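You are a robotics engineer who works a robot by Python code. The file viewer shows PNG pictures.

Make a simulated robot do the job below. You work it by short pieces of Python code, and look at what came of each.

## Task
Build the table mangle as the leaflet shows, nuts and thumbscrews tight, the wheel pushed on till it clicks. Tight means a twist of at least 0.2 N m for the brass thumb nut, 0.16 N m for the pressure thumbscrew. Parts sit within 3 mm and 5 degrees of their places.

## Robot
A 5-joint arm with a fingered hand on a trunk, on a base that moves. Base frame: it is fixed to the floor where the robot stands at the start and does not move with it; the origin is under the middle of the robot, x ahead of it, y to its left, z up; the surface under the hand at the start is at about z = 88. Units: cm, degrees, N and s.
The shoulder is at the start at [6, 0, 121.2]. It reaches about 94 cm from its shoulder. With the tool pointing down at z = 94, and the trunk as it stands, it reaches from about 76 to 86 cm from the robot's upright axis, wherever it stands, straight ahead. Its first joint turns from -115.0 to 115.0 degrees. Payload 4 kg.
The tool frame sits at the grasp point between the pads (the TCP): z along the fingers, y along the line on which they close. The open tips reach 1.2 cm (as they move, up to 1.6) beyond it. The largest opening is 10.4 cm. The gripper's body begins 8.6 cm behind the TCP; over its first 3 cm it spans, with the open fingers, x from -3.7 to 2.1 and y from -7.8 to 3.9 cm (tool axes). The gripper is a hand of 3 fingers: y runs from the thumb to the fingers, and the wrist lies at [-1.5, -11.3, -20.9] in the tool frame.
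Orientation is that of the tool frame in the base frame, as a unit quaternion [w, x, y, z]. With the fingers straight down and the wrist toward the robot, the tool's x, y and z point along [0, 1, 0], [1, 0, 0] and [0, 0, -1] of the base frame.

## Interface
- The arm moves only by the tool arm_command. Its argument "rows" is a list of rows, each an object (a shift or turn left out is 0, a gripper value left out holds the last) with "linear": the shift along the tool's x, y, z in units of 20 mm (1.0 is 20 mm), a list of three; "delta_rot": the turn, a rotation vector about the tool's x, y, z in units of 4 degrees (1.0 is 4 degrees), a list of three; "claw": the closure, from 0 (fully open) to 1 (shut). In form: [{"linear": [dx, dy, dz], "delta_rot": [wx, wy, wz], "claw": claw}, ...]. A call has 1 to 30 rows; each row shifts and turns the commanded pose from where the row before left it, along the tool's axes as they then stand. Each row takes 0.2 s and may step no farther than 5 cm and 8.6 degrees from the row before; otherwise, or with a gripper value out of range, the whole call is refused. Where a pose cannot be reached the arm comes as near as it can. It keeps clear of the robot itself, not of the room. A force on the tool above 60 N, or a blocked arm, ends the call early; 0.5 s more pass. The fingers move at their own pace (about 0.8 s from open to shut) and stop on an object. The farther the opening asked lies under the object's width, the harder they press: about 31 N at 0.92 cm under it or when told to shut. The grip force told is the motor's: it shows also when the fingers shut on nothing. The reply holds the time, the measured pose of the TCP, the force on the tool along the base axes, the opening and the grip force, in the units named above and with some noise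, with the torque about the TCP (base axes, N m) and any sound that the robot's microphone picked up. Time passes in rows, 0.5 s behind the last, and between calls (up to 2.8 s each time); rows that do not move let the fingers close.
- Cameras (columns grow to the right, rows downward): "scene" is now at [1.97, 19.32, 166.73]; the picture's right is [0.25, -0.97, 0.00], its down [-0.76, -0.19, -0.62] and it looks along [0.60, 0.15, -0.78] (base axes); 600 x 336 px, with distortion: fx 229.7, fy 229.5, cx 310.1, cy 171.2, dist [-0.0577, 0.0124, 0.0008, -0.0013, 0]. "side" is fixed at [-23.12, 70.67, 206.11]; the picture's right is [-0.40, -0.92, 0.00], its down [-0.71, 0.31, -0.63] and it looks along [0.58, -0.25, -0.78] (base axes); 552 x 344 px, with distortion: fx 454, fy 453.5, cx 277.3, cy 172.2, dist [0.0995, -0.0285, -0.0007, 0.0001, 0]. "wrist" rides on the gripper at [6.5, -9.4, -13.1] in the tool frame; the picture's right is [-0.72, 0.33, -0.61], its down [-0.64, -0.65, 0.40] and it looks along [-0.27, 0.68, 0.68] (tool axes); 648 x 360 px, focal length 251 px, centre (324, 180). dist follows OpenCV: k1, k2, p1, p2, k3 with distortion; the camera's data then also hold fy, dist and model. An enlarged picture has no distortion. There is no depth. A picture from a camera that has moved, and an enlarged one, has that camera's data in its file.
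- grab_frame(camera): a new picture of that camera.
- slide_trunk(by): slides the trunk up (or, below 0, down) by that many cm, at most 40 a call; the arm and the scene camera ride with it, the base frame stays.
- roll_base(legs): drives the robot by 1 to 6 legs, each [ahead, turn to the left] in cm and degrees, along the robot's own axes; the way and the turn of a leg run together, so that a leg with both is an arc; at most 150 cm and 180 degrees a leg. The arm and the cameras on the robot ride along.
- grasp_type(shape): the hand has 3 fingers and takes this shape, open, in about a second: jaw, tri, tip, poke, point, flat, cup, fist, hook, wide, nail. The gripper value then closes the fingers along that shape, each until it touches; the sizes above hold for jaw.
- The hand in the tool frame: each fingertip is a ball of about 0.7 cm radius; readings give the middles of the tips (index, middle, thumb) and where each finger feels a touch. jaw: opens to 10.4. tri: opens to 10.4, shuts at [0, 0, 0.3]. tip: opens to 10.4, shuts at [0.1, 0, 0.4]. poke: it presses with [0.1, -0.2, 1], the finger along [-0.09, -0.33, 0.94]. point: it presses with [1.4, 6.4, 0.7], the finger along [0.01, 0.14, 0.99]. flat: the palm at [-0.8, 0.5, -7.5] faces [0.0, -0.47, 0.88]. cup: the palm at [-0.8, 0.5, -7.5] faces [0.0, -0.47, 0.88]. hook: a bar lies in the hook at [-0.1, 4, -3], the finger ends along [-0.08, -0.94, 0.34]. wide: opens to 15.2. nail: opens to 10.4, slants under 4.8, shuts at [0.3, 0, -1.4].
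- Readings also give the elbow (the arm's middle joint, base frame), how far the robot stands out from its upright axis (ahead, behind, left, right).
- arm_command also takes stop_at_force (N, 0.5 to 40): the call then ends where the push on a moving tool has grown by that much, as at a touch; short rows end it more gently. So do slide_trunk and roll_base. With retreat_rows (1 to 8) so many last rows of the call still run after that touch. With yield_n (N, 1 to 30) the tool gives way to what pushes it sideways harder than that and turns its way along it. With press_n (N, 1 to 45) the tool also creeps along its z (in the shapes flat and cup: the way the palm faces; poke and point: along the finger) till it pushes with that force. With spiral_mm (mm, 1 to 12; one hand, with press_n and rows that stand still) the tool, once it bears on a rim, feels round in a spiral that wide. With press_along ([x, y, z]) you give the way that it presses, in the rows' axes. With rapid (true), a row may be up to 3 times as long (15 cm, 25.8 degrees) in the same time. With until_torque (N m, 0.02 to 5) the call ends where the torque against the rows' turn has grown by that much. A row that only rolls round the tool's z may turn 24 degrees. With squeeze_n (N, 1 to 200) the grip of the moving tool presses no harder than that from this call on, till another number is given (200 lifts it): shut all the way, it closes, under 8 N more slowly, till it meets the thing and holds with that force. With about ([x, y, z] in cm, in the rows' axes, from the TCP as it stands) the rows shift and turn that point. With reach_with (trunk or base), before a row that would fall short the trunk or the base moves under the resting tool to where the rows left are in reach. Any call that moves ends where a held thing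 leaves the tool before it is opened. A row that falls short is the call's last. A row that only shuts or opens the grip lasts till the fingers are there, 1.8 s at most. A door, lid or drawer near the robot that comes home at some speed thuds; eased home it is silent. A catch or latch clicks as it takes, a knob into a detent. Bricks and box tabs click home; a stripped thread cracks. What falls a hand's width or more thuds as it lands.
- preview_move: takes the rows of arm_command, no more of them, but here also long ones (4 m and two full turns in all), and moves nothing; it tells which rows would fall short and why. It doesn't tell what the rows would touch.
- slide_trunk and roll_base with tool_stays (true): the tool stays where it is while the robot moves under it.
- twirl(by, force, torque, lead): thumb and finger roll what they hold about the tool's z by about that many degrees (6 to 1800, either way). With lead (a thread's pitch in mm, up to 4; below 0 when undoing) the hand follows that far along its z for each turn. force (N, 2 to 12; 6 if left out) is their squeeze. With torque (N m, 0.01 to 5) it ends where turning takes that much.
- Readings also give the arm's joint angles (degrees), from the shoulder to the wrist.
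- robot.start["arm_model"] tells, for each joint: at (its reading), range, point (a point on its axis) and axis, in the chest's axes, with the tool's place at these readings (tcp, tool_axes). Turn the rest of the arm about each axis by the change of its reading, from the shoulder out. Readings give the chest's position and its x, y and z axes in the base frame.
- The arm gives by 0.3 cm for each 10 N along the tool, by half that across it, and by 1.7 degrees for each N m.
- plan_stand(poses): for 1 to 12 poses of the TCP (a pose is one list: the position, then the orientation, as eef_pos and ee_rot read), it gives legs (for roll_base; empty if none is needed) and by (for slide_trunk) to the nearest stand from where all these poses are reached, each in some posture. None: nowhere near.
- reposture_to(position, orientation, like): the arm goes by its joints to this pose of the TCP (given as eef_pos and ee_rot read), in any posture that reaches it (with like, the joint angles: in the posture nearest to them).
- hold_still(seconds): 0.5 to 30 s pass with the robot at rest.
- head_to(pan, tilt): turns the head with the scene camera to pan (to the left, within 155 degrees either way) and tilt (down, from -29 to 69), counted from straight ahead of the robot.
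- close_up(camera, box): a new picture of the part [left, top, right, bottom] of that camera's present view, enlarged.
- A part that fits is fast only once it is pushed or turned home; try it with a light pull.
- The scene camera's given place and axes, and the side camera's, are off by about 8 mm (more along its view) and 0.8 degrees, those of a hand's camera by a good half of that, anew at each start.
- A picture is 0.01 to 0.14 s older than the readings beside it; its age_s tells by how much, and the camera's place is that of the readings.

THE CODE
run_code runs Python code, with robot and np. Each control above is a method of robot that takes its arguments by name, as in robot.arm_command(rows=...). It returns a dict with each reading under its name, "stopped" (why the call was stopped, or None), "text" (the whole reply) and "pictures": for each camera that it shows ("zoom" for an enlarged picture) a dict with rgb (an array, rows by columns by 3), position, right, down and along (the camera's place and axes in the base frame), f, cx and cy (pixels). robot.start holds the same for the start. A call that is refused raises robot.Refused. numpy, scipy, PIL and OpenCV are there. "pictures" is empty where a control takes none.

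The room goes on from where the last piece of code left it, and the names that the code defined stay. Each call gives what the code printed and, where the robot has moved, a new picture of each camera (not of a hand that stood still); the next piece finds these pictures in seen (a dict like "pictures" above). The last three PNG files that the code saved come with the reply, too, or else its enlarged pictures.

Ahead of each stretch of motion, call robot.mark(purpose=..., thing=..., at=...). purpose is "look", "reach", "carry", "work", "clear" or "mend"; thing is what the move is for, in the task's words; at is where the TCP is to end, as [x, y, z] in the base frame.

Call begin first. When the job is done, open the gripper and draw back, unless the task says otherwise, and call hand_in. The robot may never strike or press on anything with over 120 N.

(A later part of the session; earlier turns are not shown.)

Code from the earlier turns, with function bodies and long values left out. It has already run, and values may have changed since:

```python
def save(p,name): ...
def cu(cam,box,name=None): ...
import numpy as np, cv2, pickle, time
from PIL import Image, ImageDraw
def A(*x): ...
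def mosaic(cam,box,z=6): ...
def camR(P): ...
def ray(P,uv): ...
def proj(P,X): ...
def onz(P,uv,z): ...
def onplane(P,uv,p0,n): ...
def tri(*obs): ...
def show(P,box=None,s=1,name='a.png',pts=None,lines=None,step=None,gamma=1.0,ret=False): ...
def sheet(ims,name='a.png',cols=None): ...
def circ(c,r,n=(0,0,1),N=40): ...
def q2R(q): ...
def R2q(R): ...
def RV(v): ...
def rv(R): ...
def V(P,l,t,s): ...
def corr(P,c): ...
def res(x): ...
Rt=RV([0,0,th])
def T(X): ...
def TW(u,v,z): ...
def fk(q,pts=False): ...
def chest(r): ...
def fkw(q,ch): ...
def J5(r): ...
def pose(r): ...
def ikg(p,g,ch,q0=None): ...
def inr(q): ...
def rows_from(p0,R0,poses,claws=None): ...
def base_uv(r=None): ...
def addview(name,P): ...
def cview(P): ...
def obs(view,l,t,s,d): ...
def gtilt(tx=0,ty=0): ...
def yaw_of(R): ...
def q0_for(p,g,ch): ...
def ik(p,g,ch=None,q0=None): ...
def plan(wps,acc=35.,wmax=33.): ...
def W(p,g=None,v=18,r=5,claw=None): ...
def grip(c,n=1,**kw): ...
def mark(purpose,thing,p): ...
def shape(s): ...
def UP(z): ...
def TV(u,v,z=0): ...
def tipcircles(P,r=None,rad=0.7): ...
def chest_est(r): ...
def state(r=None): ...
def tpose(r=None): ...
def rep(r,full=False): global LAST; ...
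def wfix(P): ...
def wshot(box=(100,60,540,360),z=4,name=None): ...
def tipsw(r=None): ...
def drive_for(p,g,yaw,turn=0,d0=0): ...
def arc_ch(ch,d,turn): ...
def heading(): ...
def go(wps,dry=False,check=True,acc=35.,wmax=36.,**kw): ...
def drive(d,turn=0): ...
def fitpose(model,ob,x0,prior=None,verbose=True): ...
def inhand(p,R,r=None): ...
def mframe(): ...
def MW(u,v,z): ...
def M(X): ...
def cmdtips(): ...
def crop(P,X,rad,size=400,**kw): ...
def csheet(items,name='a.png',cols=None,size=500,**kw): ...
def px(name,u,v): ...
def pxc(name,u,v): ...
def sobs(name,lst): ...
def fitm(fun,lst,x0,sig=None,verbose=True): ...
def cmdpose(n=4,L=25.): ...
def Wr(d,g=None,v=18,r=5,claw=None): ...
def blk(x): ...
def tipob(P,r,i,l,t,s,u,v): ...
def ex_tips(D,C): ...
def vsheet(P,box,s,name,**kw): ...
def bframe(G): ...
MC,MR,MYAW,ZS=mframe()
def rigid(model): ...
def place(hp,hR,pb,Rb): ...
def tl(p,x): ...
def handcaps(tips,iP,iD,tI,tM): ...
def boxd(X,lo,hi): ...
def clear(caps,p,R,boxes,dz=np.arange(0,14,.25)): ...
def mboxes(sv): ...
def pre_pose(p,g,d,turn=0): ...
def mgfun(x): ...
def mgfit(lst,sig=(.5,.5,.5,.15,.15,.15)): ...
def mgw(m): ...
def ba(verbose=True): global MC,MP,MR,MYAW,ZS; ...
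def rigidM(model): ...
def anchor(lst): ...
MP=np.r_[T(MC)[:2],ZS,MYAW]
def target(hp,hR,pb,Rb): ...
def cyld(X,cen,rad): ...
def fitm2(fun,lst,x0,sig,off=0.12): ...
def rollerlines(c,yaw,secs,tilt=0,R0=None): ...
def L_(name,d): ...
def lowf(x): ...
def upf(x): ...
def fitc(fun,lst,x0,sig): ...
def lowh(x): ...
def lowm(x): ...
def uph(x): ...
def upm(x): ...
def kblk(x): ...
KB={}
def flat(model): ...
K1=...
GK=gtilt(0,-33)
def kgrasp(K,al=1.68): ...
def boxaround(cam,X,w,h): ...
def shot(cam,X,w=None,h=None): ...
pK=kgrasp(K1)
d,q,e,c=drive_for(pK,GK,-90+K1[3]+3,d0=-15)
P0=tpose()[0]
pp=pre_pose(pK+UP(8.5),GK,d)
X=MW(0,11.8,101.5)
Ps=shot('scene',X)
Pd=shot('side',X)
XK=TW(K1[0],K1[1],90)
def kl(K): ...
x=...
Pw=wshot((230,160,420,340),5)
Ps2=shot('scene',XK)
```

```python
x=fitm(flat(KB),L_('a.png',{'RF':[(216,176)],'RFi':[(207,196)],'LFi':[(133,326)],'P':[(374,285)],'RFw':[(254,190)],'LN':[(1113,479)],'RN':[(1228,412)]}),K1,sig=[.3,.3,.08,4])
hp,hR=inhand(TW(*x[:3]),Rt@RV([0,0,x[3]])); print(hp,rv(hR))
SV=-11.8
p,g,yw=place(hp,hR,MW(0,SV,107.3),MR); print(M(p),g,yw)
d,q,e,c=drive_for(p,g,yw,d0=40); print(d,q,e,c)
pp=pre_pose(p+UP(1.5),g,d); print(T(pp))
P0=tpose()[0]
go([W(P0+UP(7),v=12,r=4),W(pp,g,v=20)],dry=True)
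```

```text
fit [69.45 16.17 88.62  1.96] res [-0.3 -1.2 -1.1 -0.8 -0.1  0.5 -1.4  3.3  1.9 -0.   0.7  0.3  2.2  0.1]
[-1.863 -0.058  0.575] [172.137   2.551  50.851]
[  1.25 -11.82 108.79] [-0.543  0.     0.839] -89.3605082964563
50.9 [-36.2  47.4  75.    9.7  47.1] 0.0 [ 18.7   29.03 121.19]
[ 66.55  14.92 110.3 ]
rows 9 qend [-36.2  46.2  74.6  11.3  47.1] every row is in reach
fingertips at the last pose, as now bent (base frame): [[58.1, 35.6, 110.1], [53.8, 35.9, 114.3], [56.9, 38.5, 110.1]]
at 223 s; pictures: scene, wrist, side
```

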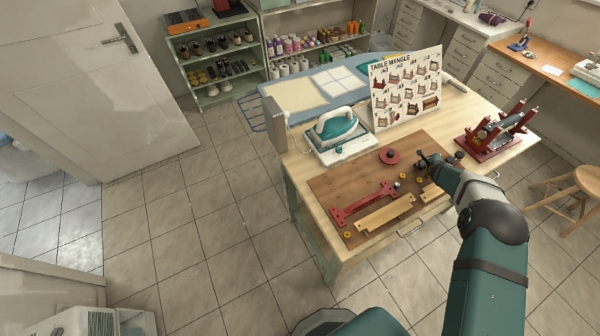

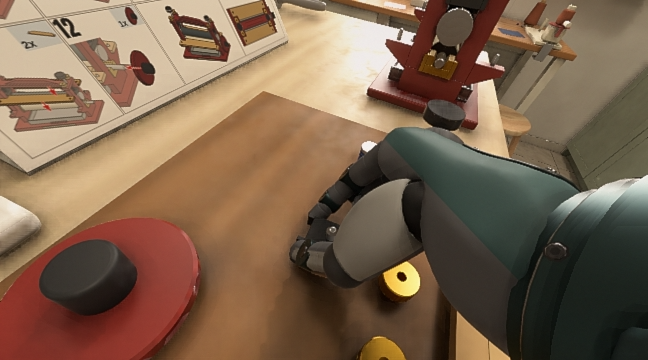

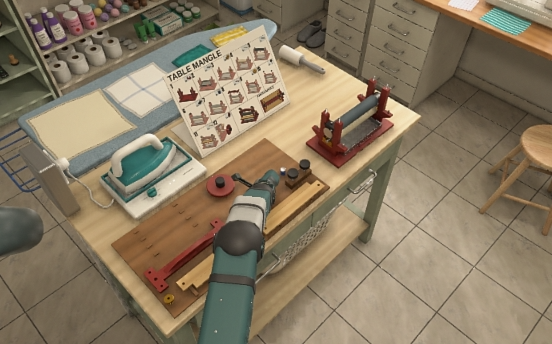

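```python
mark('carry','second black pressure block',MW(1.25,SV,103.1))
pp=pre_pose(p+UP(1.0),g,47)
go([W(P0+UP(7),v=12,r=4),W(pp,g,v=20)])
def kh(hp,hR):
    P,R=tpose(); D={k:P+R@(hp+hR@v) for k,v in KB.items()}
    return [A([D[k] for k in ('LF','RF','RN','LN','LF')]),A([D[k] for k in ('LF','LFb','LNb','LN')]),circ(D['P'],0.25,R@hR[:,2])]
P,R=tpose(); XK=P+R@(hp+hR@A(0,0,1.2))
Pw=wshot((230,160,420,340),5); Ps2=shot('scene',XK); Pd=shot('side',XK)
csheet([(Pw,XK,3.2),(Ps2,XK,4),(Pd,XK,4)],'a.png',cols=3,size=600,gamma=0.6,lines=kh(hp,hR))
```

```text
t=224.8 tcp=[ 66.6   10.96 109.76] F=[0.5, 0.2, -1.7] T=[0.0, 0.02, 0.0] w=1.94 g=27.6 q=[-34.5  52.4  64.   15.7  46.8] stop=None
   | touch: [[0.09, 1.15, 0.34], -, [0.01, -1.2, 0.29]]
   err [ 0.03 -0.06 -0.04] yaw -90.83 g [-0.541 -0.002  0.841]
at 225 s; pictures: scene, wrist, side, a.png
```

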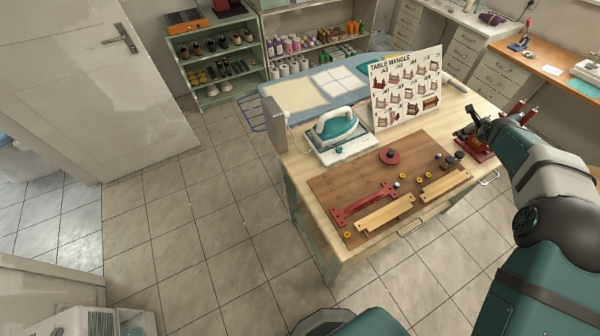

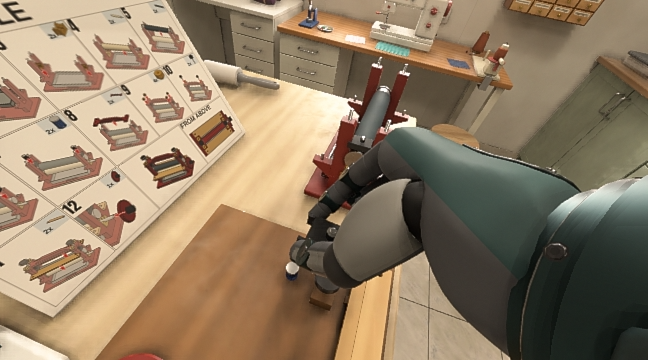

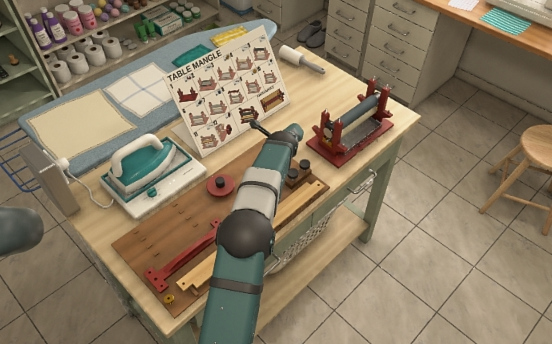

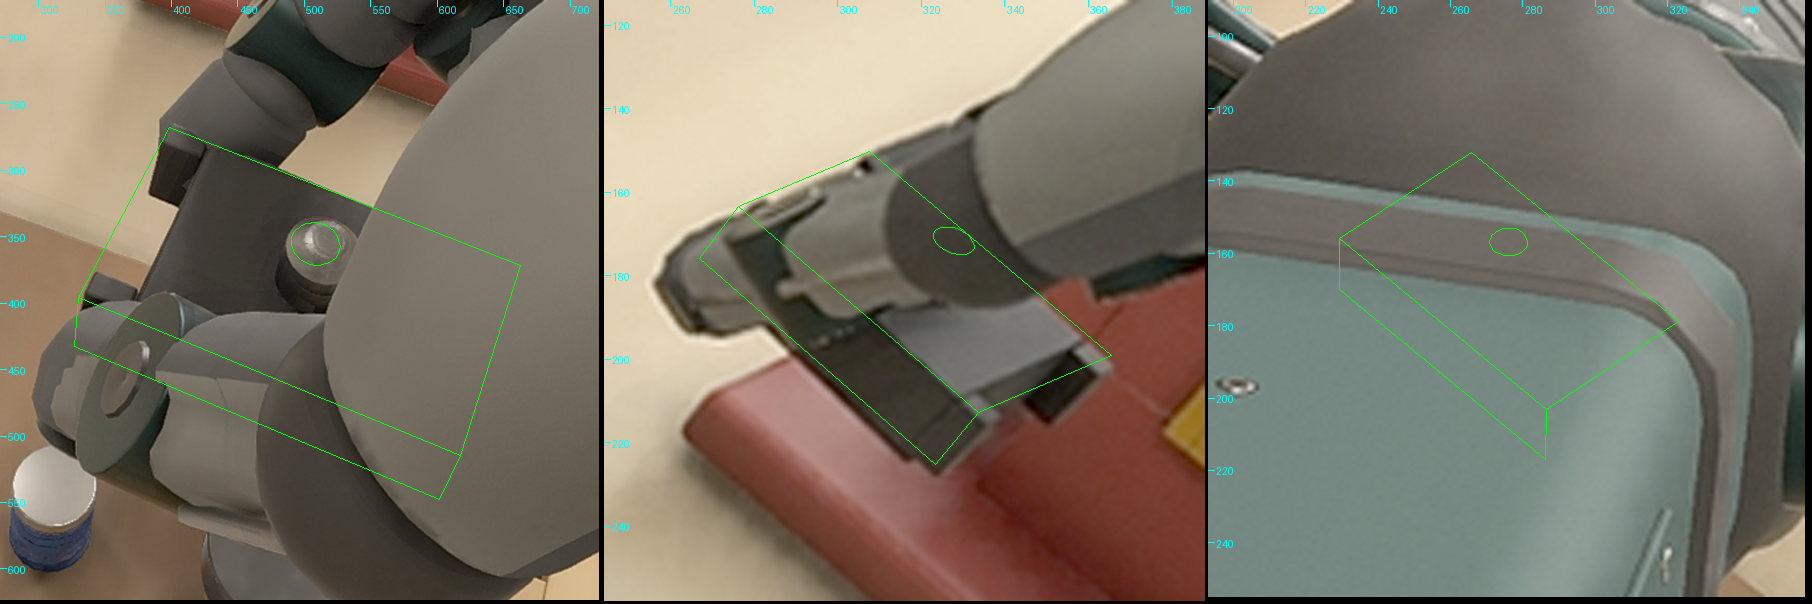

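```python
P,R=tpose(); pb=P+R@hp; Rb=R@hR
x0=np.r_[T(pb),rv(Rt.T@Rb)]
x=fitm(rigid(KB),L_('a.png',{'RF':[(172,128)],'RFi':[(163,150)],'LFi':[(90,271)],'RFw':[(206,146)],'P':[(323,240)],'LN':[(984,426)],'LNb':[(937,476)],'RN':[(1113,368)],'RNib':[(1050,424)]}),x0,sig=[.2,.2,.2,3,3,3]); print(x0)
hp2,hR2=inhand(TW(*x[:3]),Rt@RV(x[3:]))
p2,g2,yw2=place(hp2,hR2,MW(0,SV,107.3),MR); print(M(p2),g2,yw2)
print(drive_for(p2,g2,yw2,d0=40)); print(drive_for(p2,GK,yw2,d0=40))
```

```text
fit [ 65.36  10.9  108.05   1.28  -1.21  -1.24] res [-0.4  0.4 -0.7 -0.5  3.   0.7  2.5 -0.3 -0.6  0.5 -0.3 -1.1  0.  -0.9 -0.9 -0.8 -0.8 -0.3]
[ 65.34   11.03  108.27   -0.133   0.175  -2.534]
[  1.27 -11.68 108.98] [-0.523 -0.024  0.852] -90.63482892864339
(43.26, array([-33.1,  59.3,  52.3,  20.2,  44.5]), np.float64(0.0), array([ 18.67,  36.68, 121.19]))
(47.91, array([-35. ,  51.2,  67.6,  13.2,  47.2]), np.float64(0.0), array([ 18.69,  32.03, 121.19]))
at 225 s; pictures: none, as the robot has not moved
```

```python
drive(45.3)
P,R=tpose(); print(M(P),yaw_of(R))
X=MW(0,SV,105.5)
Pw=wshot((230,140,440,350),5); Ps2=shot('scene',X); Pd=shot('side',X)
D=mgw(MP); pts=[D[k] for k in D if k[1:3] in('RF','RN') and k[0] in 'soc' and k[:2]!='sb']
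csheet([(Pw,X,4.5),(Ps2,X,5.5),(Pd,X,5.5)],'a.png',cols=3,size=640,gamma=0.6,lines=kh(hp2,hR2),pts=pts)
```

```text
t=227.5 tcp=[ 66.79 -34.23 109.79] F=[-0.3, -0.3, -0.7] T=[0.04, 0.01, 0.0] w=1.85 g=27.8 q=[-34.5  52.4  64.   15.7  46.8] stop=None
   | touch: [[-0.01, 1.2, 0.31], -, [-0.01, -1.25, 0.12]]
   base [ 18.65  34.76 121.2 ] -89.72
[  1.21 -10.07 109.79] -90.83265282153836
at 228 s; pictures: scene, wrist, side, a.png
```

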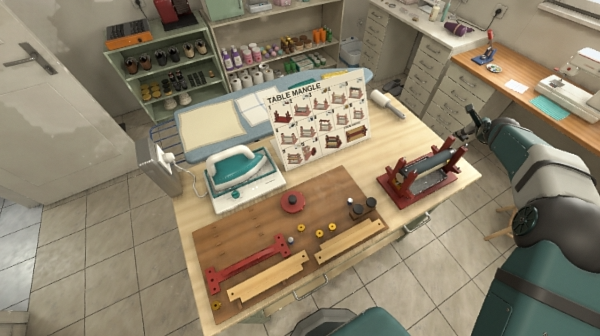

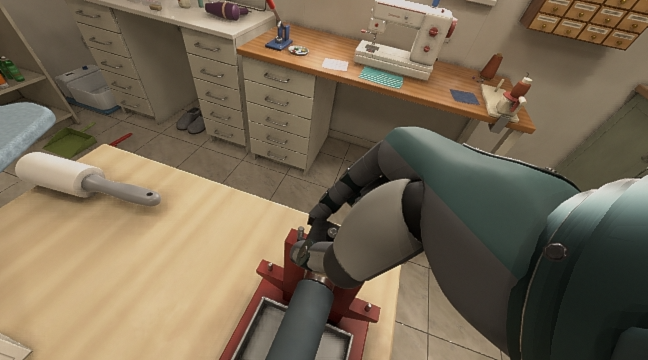

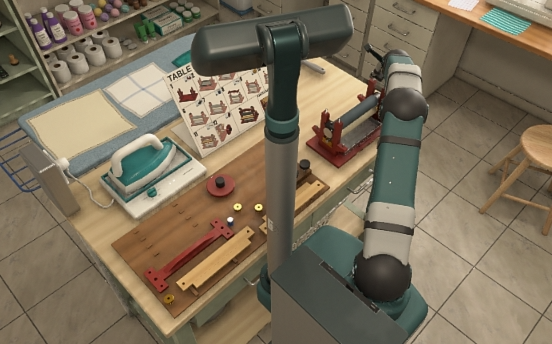

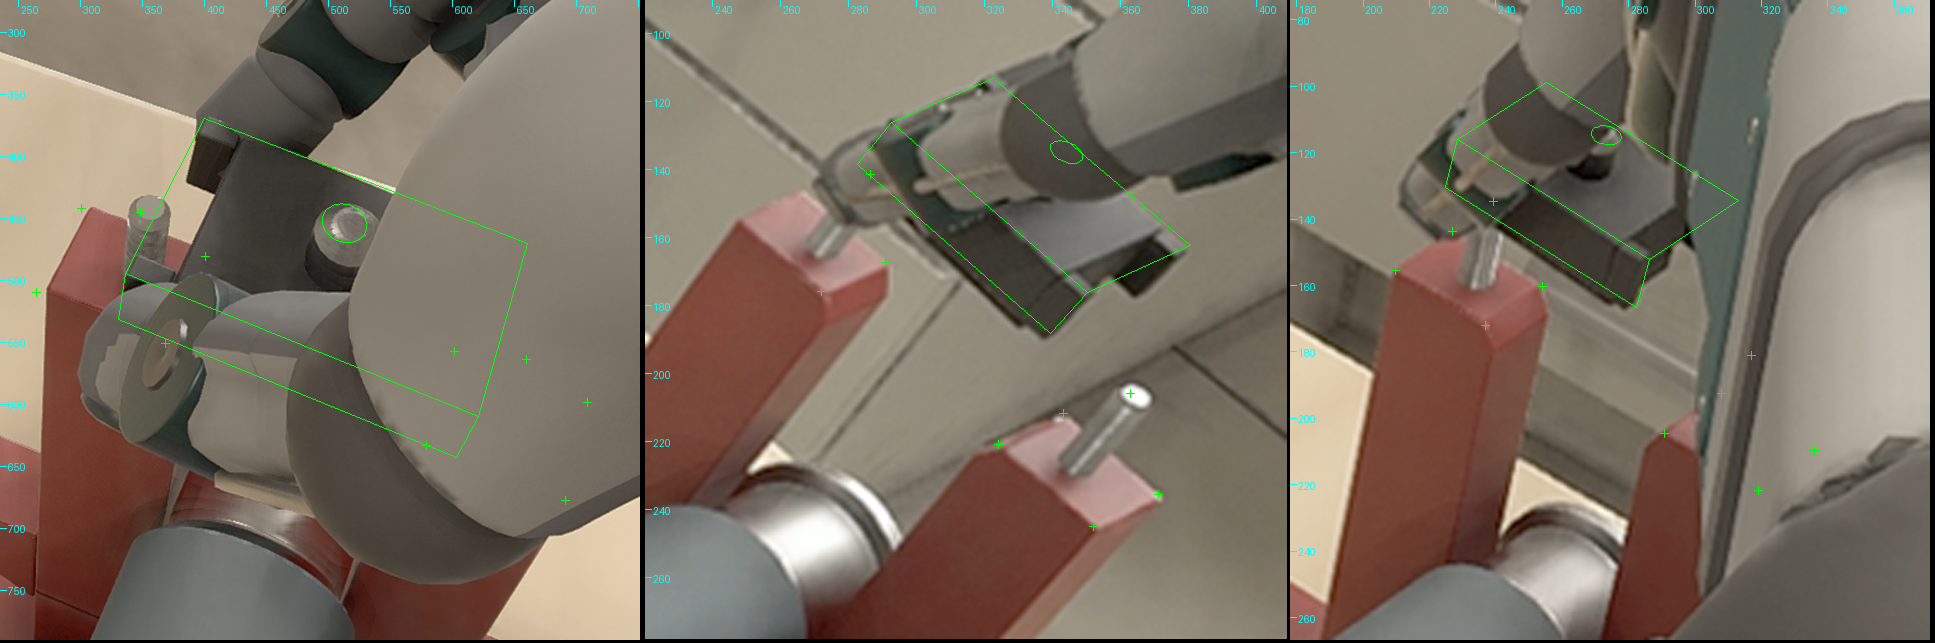

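```python
anchor([('a.png','oRFr',91,207),('a.png','oRFl',47,289),('a.png','sRF',149,209),('a.png','sRN',1134,396),('a.png','oRNr',1161,496),('a.png','oRNl',1095,527),('a.png','cRNl',1000,448),('a.png','cRFr',888,266),('a.png','oRFl',744,219),('a.png','oRFr',807,192),('a.png','oRFl',1396,273),('a.png','cRFr',1542,289),('a.png','cRFl',1487,327)])
P,R=tpose(); pb=P+R@hp2; Rb=R@hR2; x0=np.r_[M(pb),rv(MR.T@Rb)]; print(x0)
x=fitm(rigidM(KB),L_('a.png',{'RF':[(205,120)],'RFi':[(195,141)],'LFi':[(134,251)],'RFw':[(240,137)],'P':[(349,222),(1607,137)],'LN':[(1084,298),(1648,262)],'LNb':[(1046,338),(1638,307)],'RN':[(1191,248)],'RNib':[(1137,297)]}),x0,sig=[.3,.3,.3,3,3,3])
```

```text
anchor wrist shift(M) [ 0.09  0.07 -0.02] [-0.01 -0.03  0.01] res [-0.2 -0.2 -0.3  0.2  0.2  0.1]
anchor scene shift(M) [0.02 0.02 0.02] [ 0.01 -0.02 -0.02] res [ 0.2  0.   0.3  0.4  0.5  0.5  0.6 -0.2  0.4 -0.2 -1.5 -0.1 -1.3 -0.5]
anchor side shift(M) [ 0.01 -0.    0.01] [ 0.01 -0.   -0.  ] res [-0.1 -0.3  0.1 -0.3 -0.2 -0. ]
[ -0.03  -10.15  108.08    1.264  -1.192  -0.182]
fit [  0.06 -10.11 107.99   2.34  -1.13   0.92] res [-0.5  0.3  0.1 -0.8  2.3  1.2  1.2 -0.7 -0.7 -0.3 -1.6  0.6  0.9 -1.  -0.4  0.1  1.  -0.5 -1.3  0.9 -1.3  0.1 -0.5 -0.3]
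at 228 s; pictures: none, as the robot has not moved
```

```python
off=A(0.08,0.06,0)   # hand really is this much off in M frame
pb=MW(*(x[:3]-off)); hp3,hR3=inhand(pb,MR@RV(x[3:]))
p3,g3,ye=target(hp3,hR3,MW(0-off[0],SV-off[1],104.6),MR); print(M(p3),g3,ye)
gm=(g3+GK)/2; gm/=np.linalg.norm(gm)
q,e,Rq=ik(p3,gm); print(rv(MR.T@Rq@hR3))
p3=MW(0-off[0],SV-off[1],104.6+1.0)-Rq@(hp3+hR3@A(0,0,1.0)); print(M(p3))
go([W(p3+UP(2.6),gm,v=8,r=1.5),W(p3,gm,v=4)],stop_at_force=5)
Pw=wshot((230,140,440,350),5); Ps2=shot('scene',X); Pd=shot('side',X)
csheet([(Pw,X,3.5),(Ps2,X,4.5),(Pd,X,4.5)],'a.png',cols=3,size=640,gamma=0.6,lines=kh(hp3,hR3),pts=pts)
```

```text
[  1.18 -11.65 106.37] [-0.524 -0.043  0.851] 2.29
[ 1.244 -0.693  1.148]
[  1.18 -11.7  106.39]
t=229.6 tcp=[ 66.51 -35.79 106.37] F=[0.0, 0.8, -0.7] T=[-0.03, -0.01, -0.01] w=1.85 g=27.7 q=[-33.7  57.4  60.4  14.   45.6] stop=None
   | touch: [[0.03, 1.23, 0.37], -, [0.0, -1.18, 0.12]]
   err [-0.21  0.07 -0.02] yaw -90.83 g [-0.533 -0.015  0.846]
at 230 s; pictures: scene, wrist, side, a.png
```

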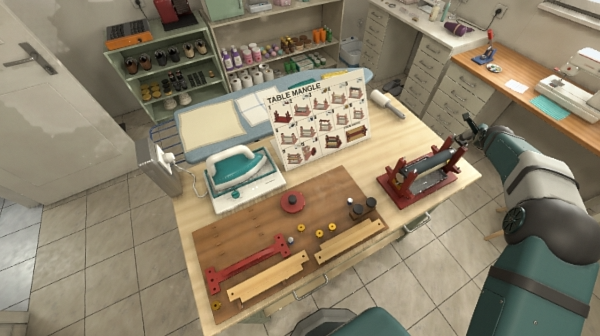

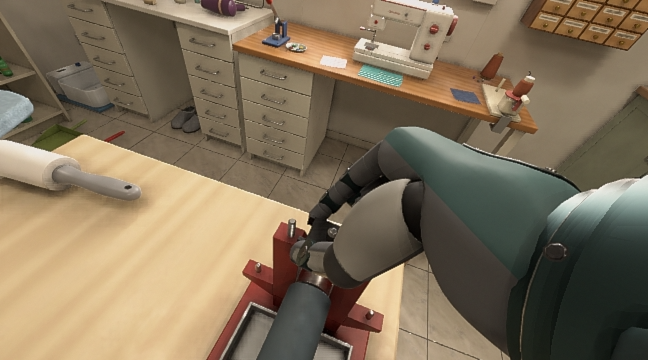

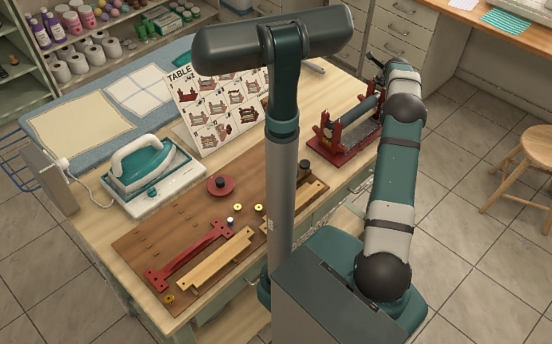

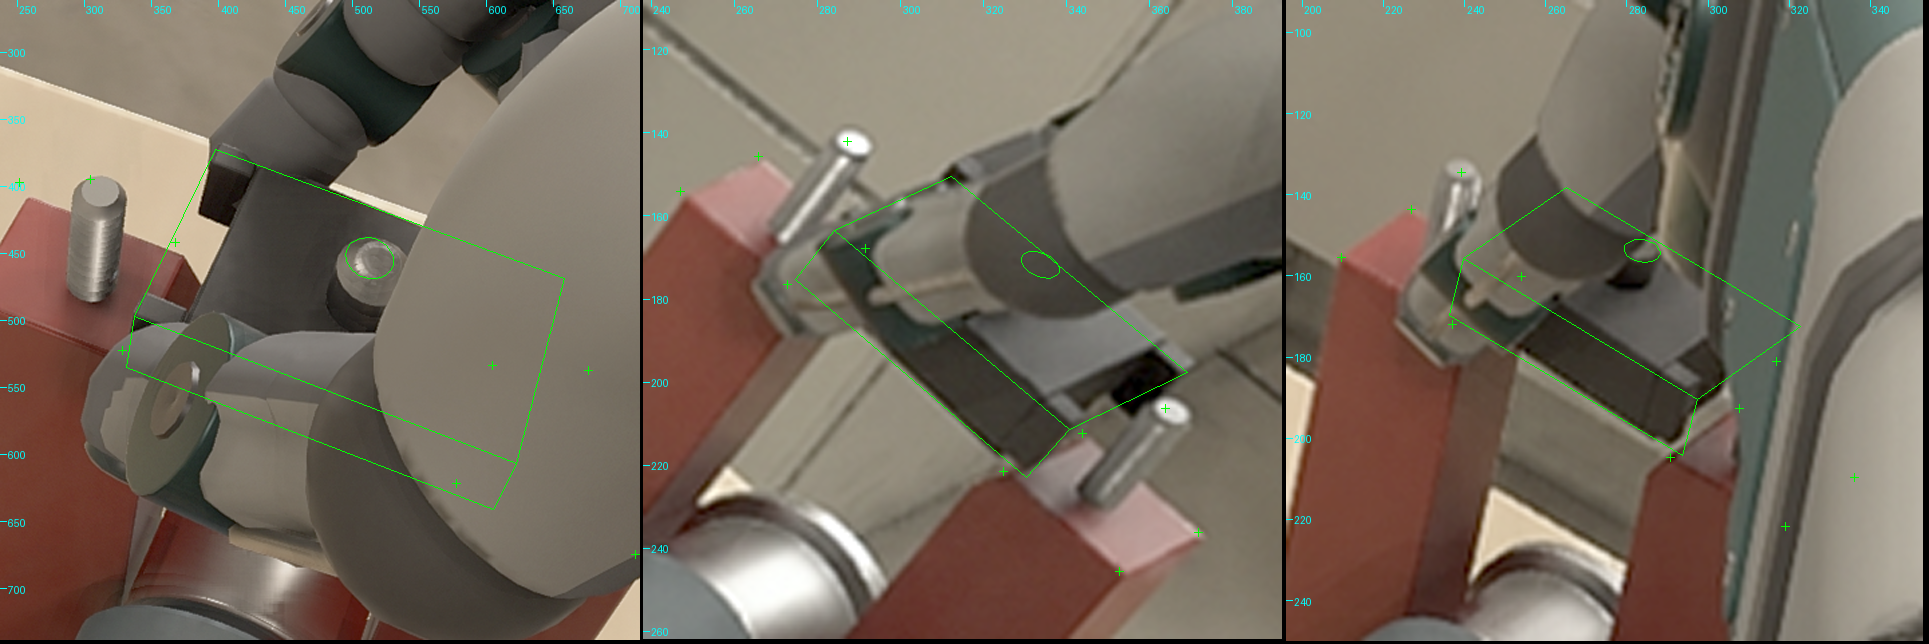

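```python
anchor([('a.png','oRFr',29,197),('a.png','cRFr',184,256),('a.png','sRF',100,191),('a.png','sRN',1171,411),('a.png','sRF',852,143),('a.png','oRNr',1203,536),('a.png','oRNl',1122,572),('a.png','cRNl',1008,476),('a.png','oRFl',685,199),('a.png','oRFr',760,161),('a.png','oRFl',1342,258),('a.png','sRF',1461,171)])
P,R=tpose(); pb=P+R@hp3; Rb=R@hR3; x0=np.r_[M(pb),rv(MR.T@Rb)]; print(x0)
x=fitm(rigidM(KB),L_('a.png',{'RF':[(218,150)],'RFi':[(207,174)],'LFi':[(145,292)],'RFw':[(255,167)],'P':[(375,260)],'LN':[(1068,425),(1688,392)],'LNb':[(1022,471),(1678,444)],'RN':[(1192,362)],'RNib':[(1133,416)]}),x0,sig=[.3,.3,.3,3,3,3])
D=rigidM(KB)(x)
for k in ('LFi','RFib','RNib','LNwb','LFb','LNb'): print(k,M(D[k]))
```

```text
anchor wrist shift(M) [ 0.13 -0.06  0.08] [ 0.03 -0.02  0.01] res [-0.3 -0.6  0.1 -0.2 -0.   0.4]
anchor scene shift(M) [0.02 0.01 0.  ] [ 0.02 -0.02 -0.01] res [-0.4  0.2 -0.1  0.4 -0.  -0.   0.3  0.5 -0.1 -0.3 -0.2 -0.7  0.4 -0.1]
anchor side shift(M) [-0. -0. -0.] [-0.  0.  0.] res [-0.1 -0.3  0.1  0.3]
[ -0.29  -11.76  104.59    1.608  -0.57    0.912]
fit [ -0.15 -11.77 104.71   1.18  -1.04   0.61] res [-0.6  0.  -0.  -1.5  0.4  1.1  1.4 -0.3 -1.5  0.6  0.4 -0.7  0.7 -0.6  1.1 -0.4 -0.4  0.3 -0.7  0.7 -0.6  0.9]
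LFi [  1.87 -10.91 106.36]
RFib [  1.9  -12.65 105.33]
RNib [ -2.21 -12.69 105.25]
LNwb [ -1.73 -10.62 105.3 ]
LFb [  1.88 -10.59 105.37]
LNb [ -2.24 -10.63 105.29]
at 230 s; pictures: none, as the robot has not moved
```

```python
Pc=cmdpose()[0]
go([W(Pc+MR@A(0.17,-0.02,-0.3),v=2,r=0.2),W(Pc+MR@A(0.17,-0.02,-3.2),v=2.5)],stop_at_force=4)
print(M(tpose()[0]))
X=MW(0,SV,103.5)
Pw=wshot((230,140,440,350),5); Ps2=shot('scene',X); Pd=shot('side',X)
csheet([(Pw,X,3.5),(Ps2,X,4.5),(Pd,X,4.5)],'a.png',cols=3,size=640,gamma=0.6,lines=kh(hp3,hR3),pts=pts)
```

```text
t=231.0 tcp=[ 66.84 -35.82 105.58] F=[1.2, 0.3, -0.6] T=[-0.03, -0.01, 0.02] w=1.9 g=28.4 q=[-33.9  58.5  59.7  13.5  45.7] stop=stopped in row 5: the force on the tool changed by as much as was asked; the commanded pose now lies on the row's line, as far along as the tool got
   | touch: [[0.07, 1.08, 0.3], -, [-0.02, -1.36, 0.13]]
   | stopped in row 5: the force on the tool changed by as much as was asked; the commanded pose now lies on the row's line, as far along as the tool got
   err [-0.07  0.02  2.42] yaw -90.7 g [-0.534 -0.016  0.845]
[  1.29 -11.66 105.58]
at 234 s; pictures: scene, wrist, side, a.png
```

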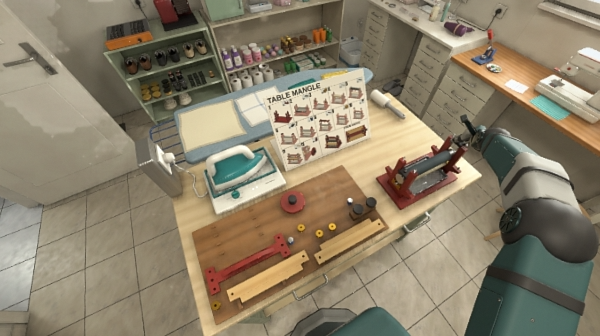

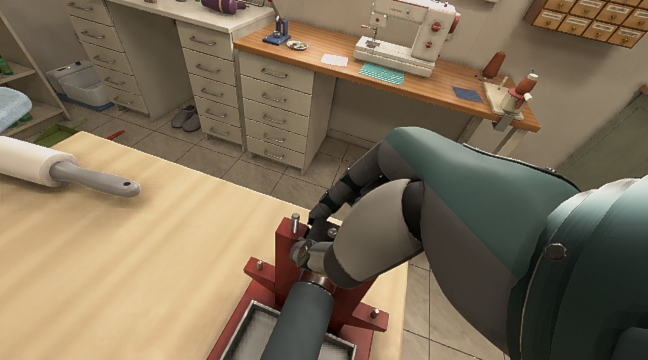

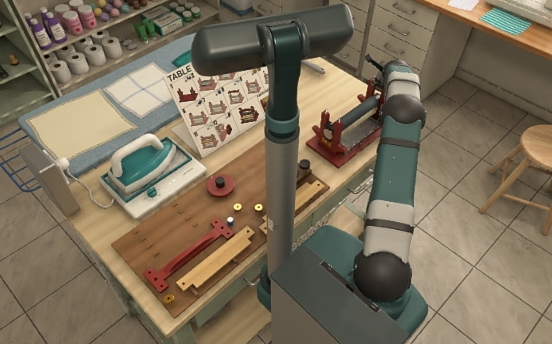

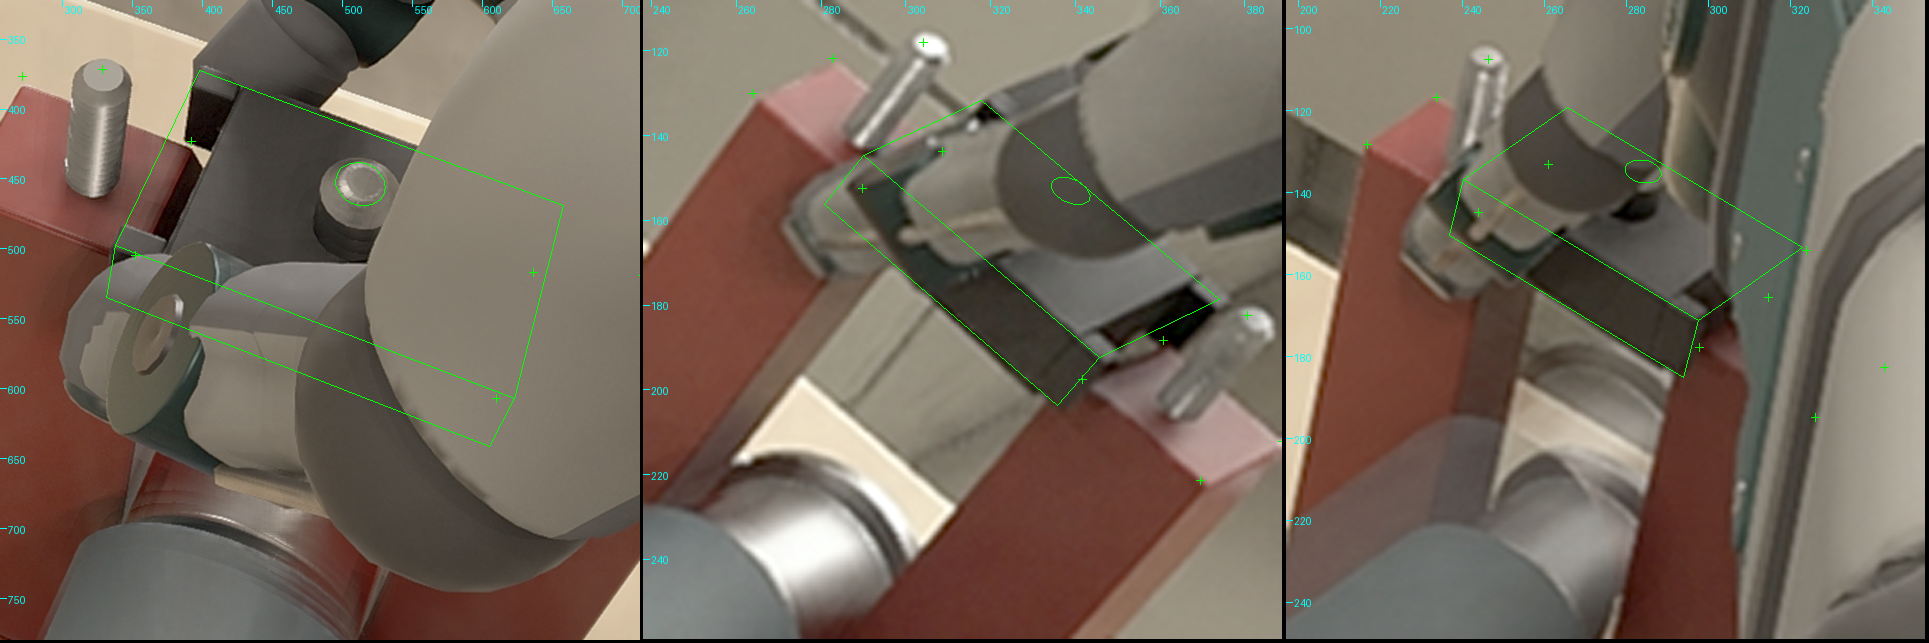

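```python
Ps2=shot('scene',X); Pd=shot('side',X); Pd2=shot('side',MW(0,0,98),w=140,h=100); Ps3=shot('scene',MW(0,0,98),w=120,h=90)
csheet([(Ps2,X,4.5),(Pd,X,4.5),(Ps3,MW(0,0,98),18),(Pd2,MW(0,0,98),18)],'b.png',cols=2,size=700,gamma=0.6)
r=robot.hold_still(seconds=0.5) if False else None
print(LAST['text'])
```

```text
t: 231.0
eef_pos: [75.17, -10.76, 105.61]
ee_rot: [-0.039, 0.947, 0.164, 0.275]
wrist_force: [1.2, 0.3, -0.6]
ft_torque: [-0.03, -0.01, 0.02]
gripper_width: 1.9
grasp_force: 28.4
shape: tip
fingertips: [[-0.02, 1.47, 0.28], [-0.87, -0.31, -5.93], [-0.03, -1.69, 0.09]]
touch: [[0.07, 1.08, 0.3], -, [-0.02, -1.36, 0.13]]
joint angles: [-33.9, 58.5, 0.0, 59.7, 0.0, 13.5, 45.7]
elbow: [32.51, 15.35, 135.63]
joints allow a turn about the tool's z of: [0.0, 0.0]
trunk travel left (down, up): [-72.5, 26.5]
robot x, y, heading: [5.61, 38.82, -69.8]
stands out: [75.1, 28.6, 49.1, 32.6]
chest position: [5.44, 39.12, 121.26]
chest axes: [[0.3483, -0.9374, -0.0001], [0.9374, 0.3483, -0.0002], [0.0002, 0.0, 1.0]]
head pan, tilt: [62.0, 55.0]
stopped in row 5: the force on the tool changed by as much as was asked; the commanded pose now lies on the row's line, as far along as the tool got
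at 240 s; pictures: b.png
```

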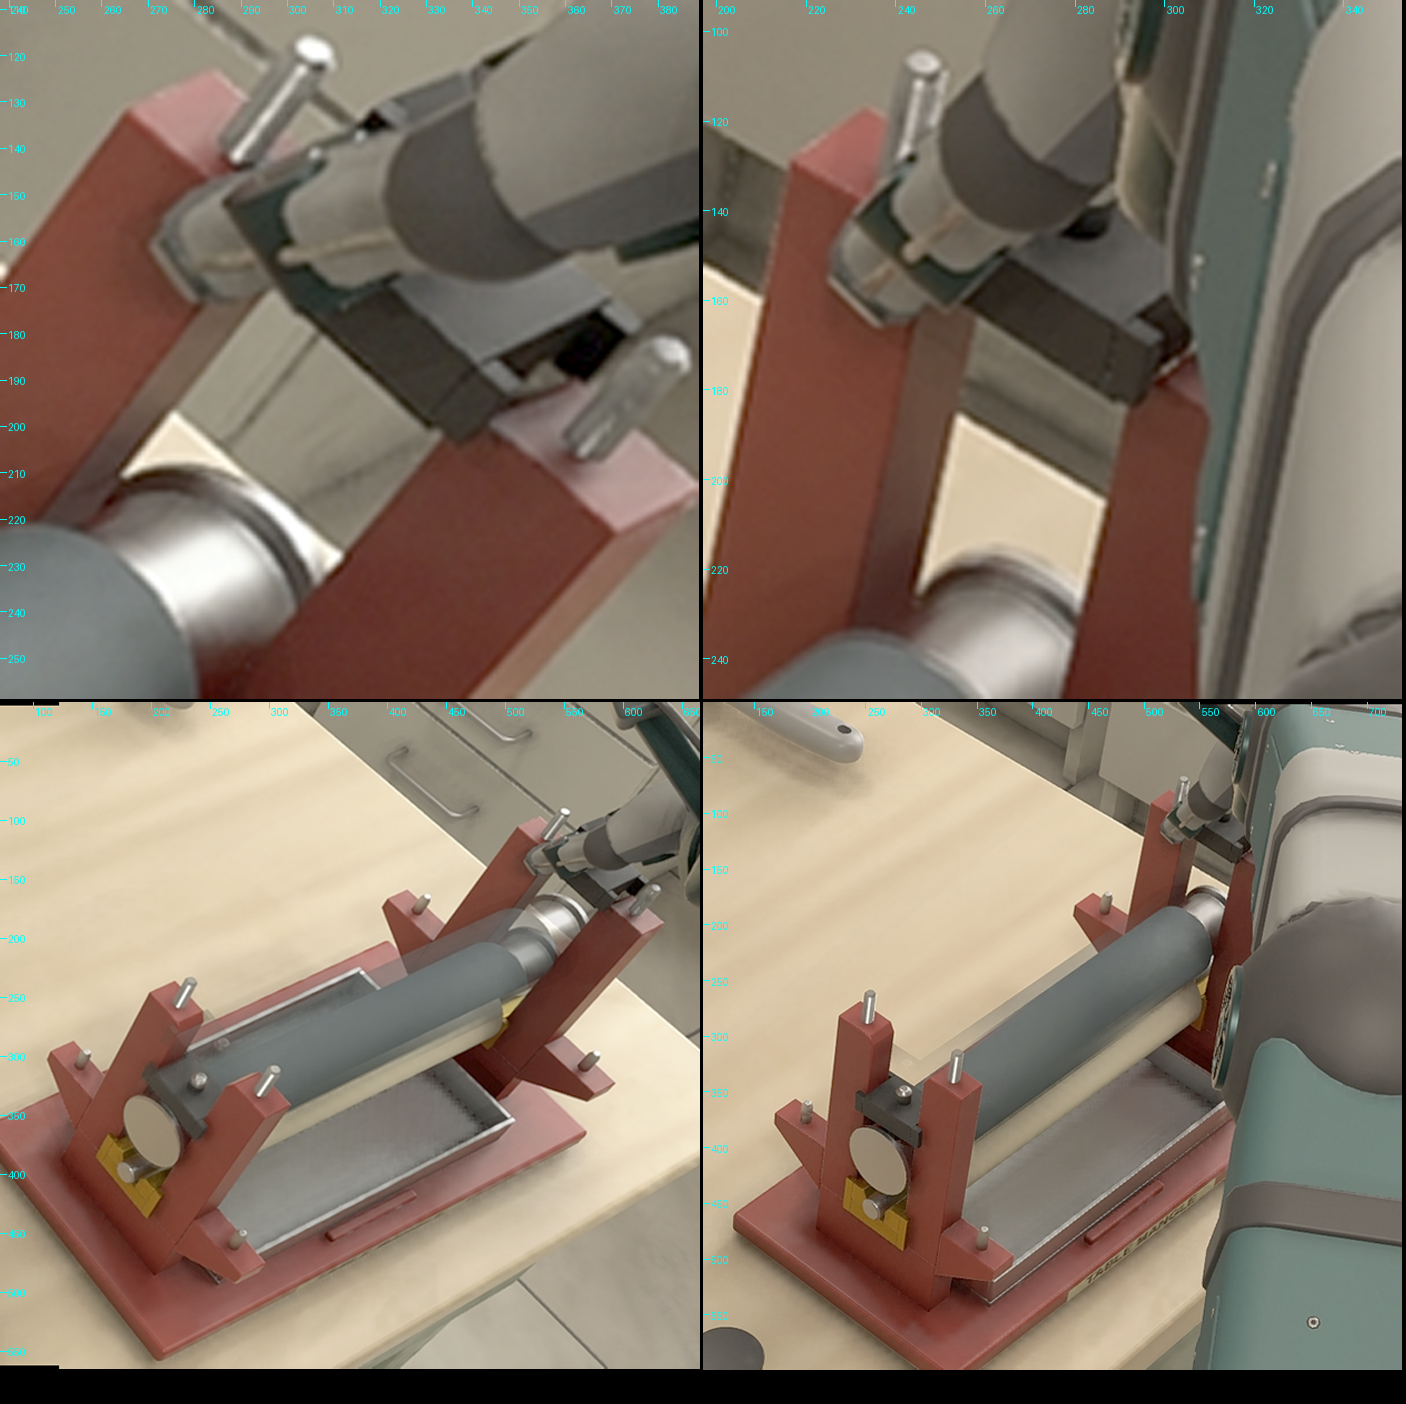

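```python
ims=[]
bx=boxaround('side',MW(0,0,99),125,78); print(bx)
for i in range(8):
    r=robot.close_up(camera='side',box=[float(b) for b in bx]); p=r['pictures']['zoom']
    ims.append(Image.fromarray(p['rgb'])); print(r.get('t'),p.get('age_s'),r['text'][:200].replace('\n',' | '))
sheet(ims,'b.png',cols=3)
```

```text
[np.float64(291.79825948777227), np.float64(74.12268461371704), np.float64(416.79825948777227), np.float64(152.12268461371704)]
None 0.039 4.45 times; it has an f, cx and cy of its own
None 0.036 4.45 times; it has an f, cx and cy of its own
None 0.024 4.45 times; it has an f, cx and cy of its own
None 0.034 4.45 times; it has an f, cx and cy of its own
None 0.021 4.45 times; it has an f, cx and cy of its own
None 0.042 4.45 times; it has an f, cx and cy of its own
None 0.039 4.45 times; it has an f, cx and cy of its own
None 0.049 4.45 times; it has an f, cx and cy of its own
at 243 s; pictures: b.png
```

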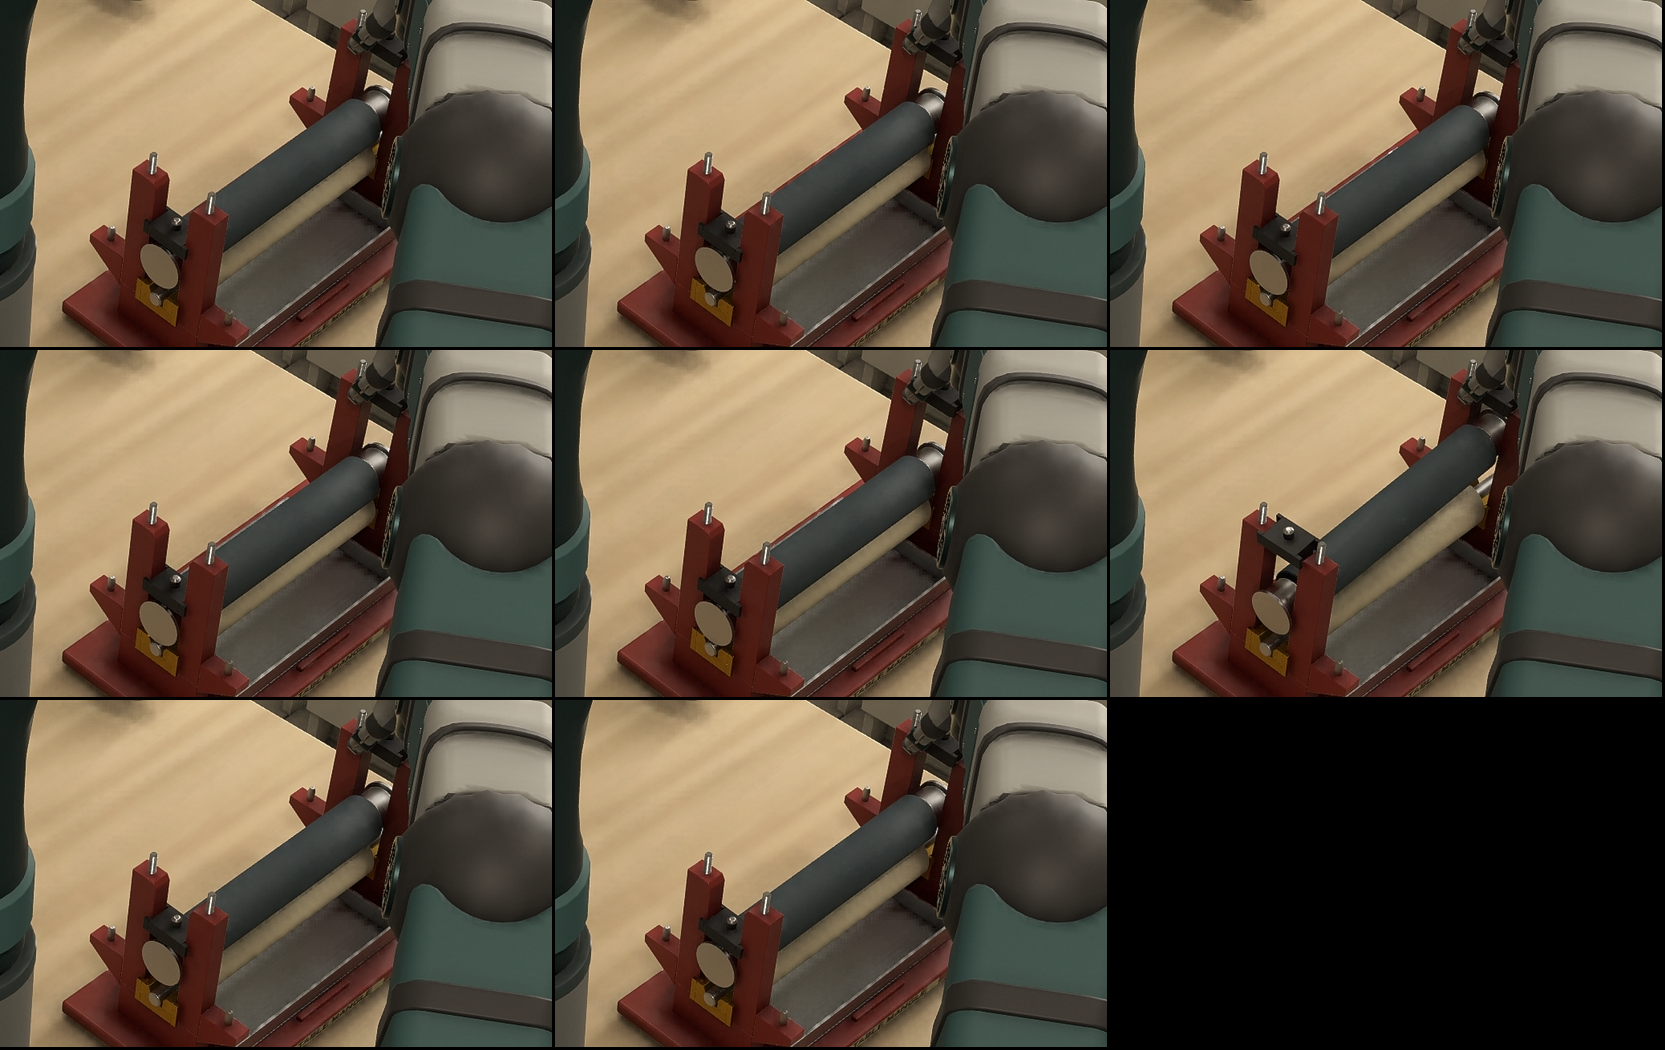

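```python
r=rep(robot.hold_still(seconds=0.5))
ims=[]
for i in range(4):
    r=robot.close_up(camera='side',box=[float(b) for b in bx]); p=r['pictures']['zoom']
    ims.append(Image.fromarray(p['rgb']))
sheet(ims,'b.png',cols=2)
```

```text
t=246.8 tcp=[ 66.84 -35.82 105.58] F=[-0.26, -1.36, -0.47] T=[-0.01, -0.02, 0.01] w=1.9 g=28.2 q=[-33.9  58.5  59.7  13.5  45.7] stop=None
   | touch: [[0.01, 1.12, 0.3], -, [0.02, -1.32, 0.22]]
at 247 s; pictures: scene, wrist, side, b.png
```

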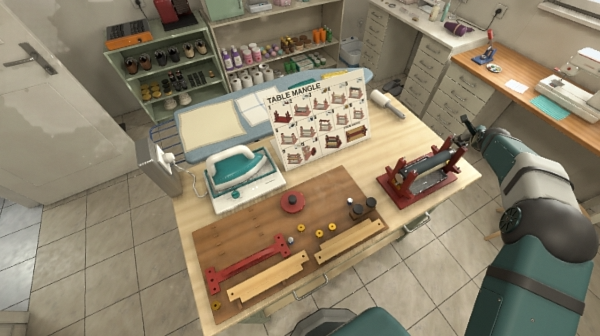

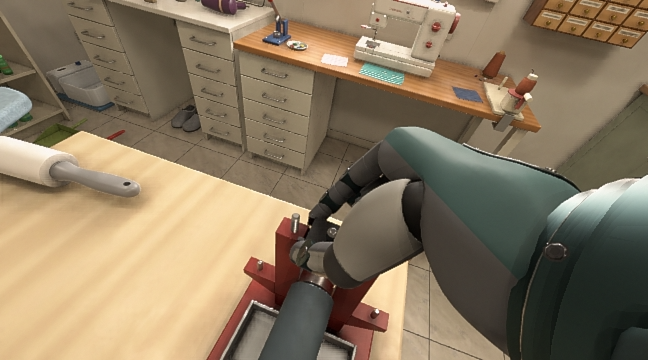

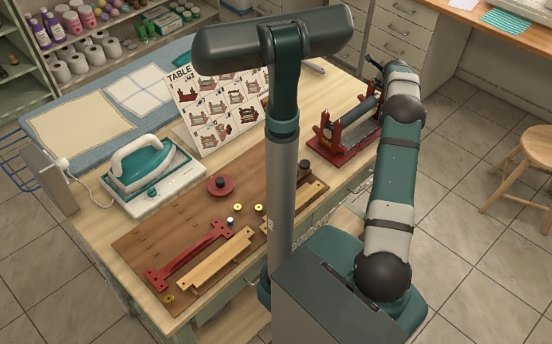

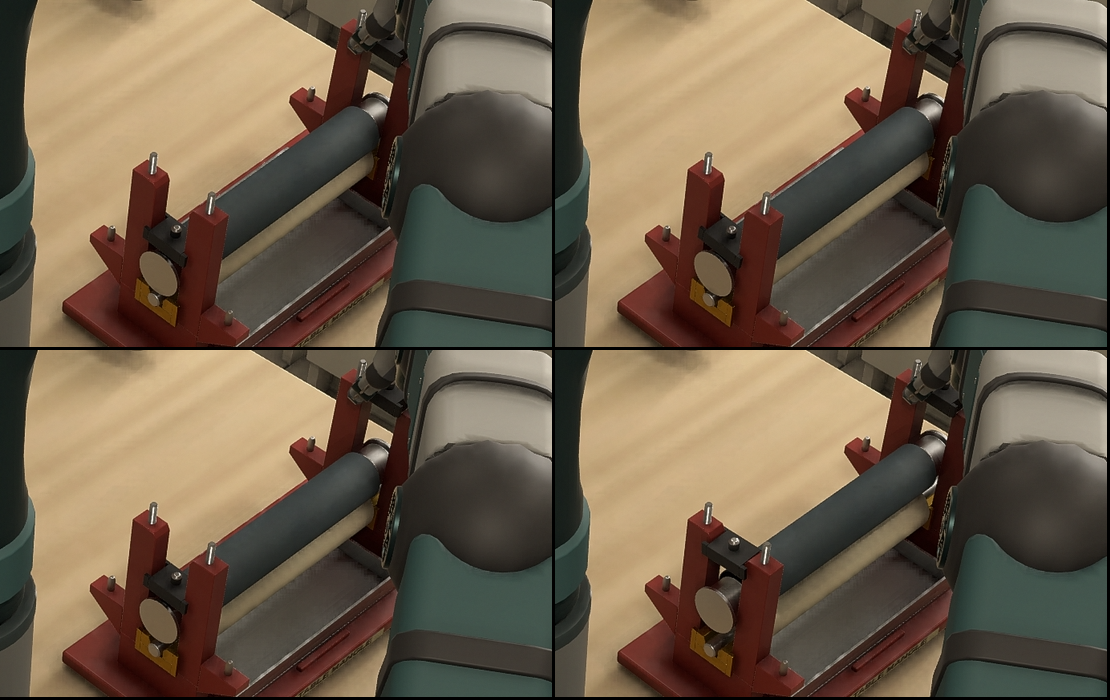

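```python
def film(n=6,name='b.png',cam='side',box=None,cols=3):
    ims=[]
    for i in range(n):
        r=robot.close_up(camera=cam,box=[float(b) for b in (box or bx)]); ims.append(r['pictures']['zoom']['rgb'])
    g=[cv2.GaussianBlur(np.asarray(i).astype(np.float32).mean(2),(0,0),1.5) for i in ims]; g=[x/x.mean() for x in g]
    d=[int((np.abs(g[i]-g[i+1])>0.15).sum()) for i in range(n-1)]
    if name: sheet([Image.fromarray(i) for i in ims],name,cols=cols)
    return d
go([Wr(A(0,0,-2.4),v=2.5)],stop_at_force=7,check=False)
print(M(tpose()[0]))
print(film(6))
```

```text
t=252.3 tcp=[ 66.76 -35.94 103.13] F=[-1.0, -0.3, -0.5] T=[-0.04, 0.06, 0.02] w=1.9 g=27.7 q=[-33.8  60.8  59.5  11.4  45.7] stop=None
   | touch: [[-0.07, 1.15, 0.34], [-1.47, -0.13, -4.99], [0.0, -1.26, 0.18]]
   err [-0.15 -0.08  0.08] yaw -90.8 g [-0.534 -0.016  0.845]
[  1.22 -11.78 103.13]
[0, 0, 0, 0, 0]
at 252 s; pictures: scene, wrist, side, b.png
```

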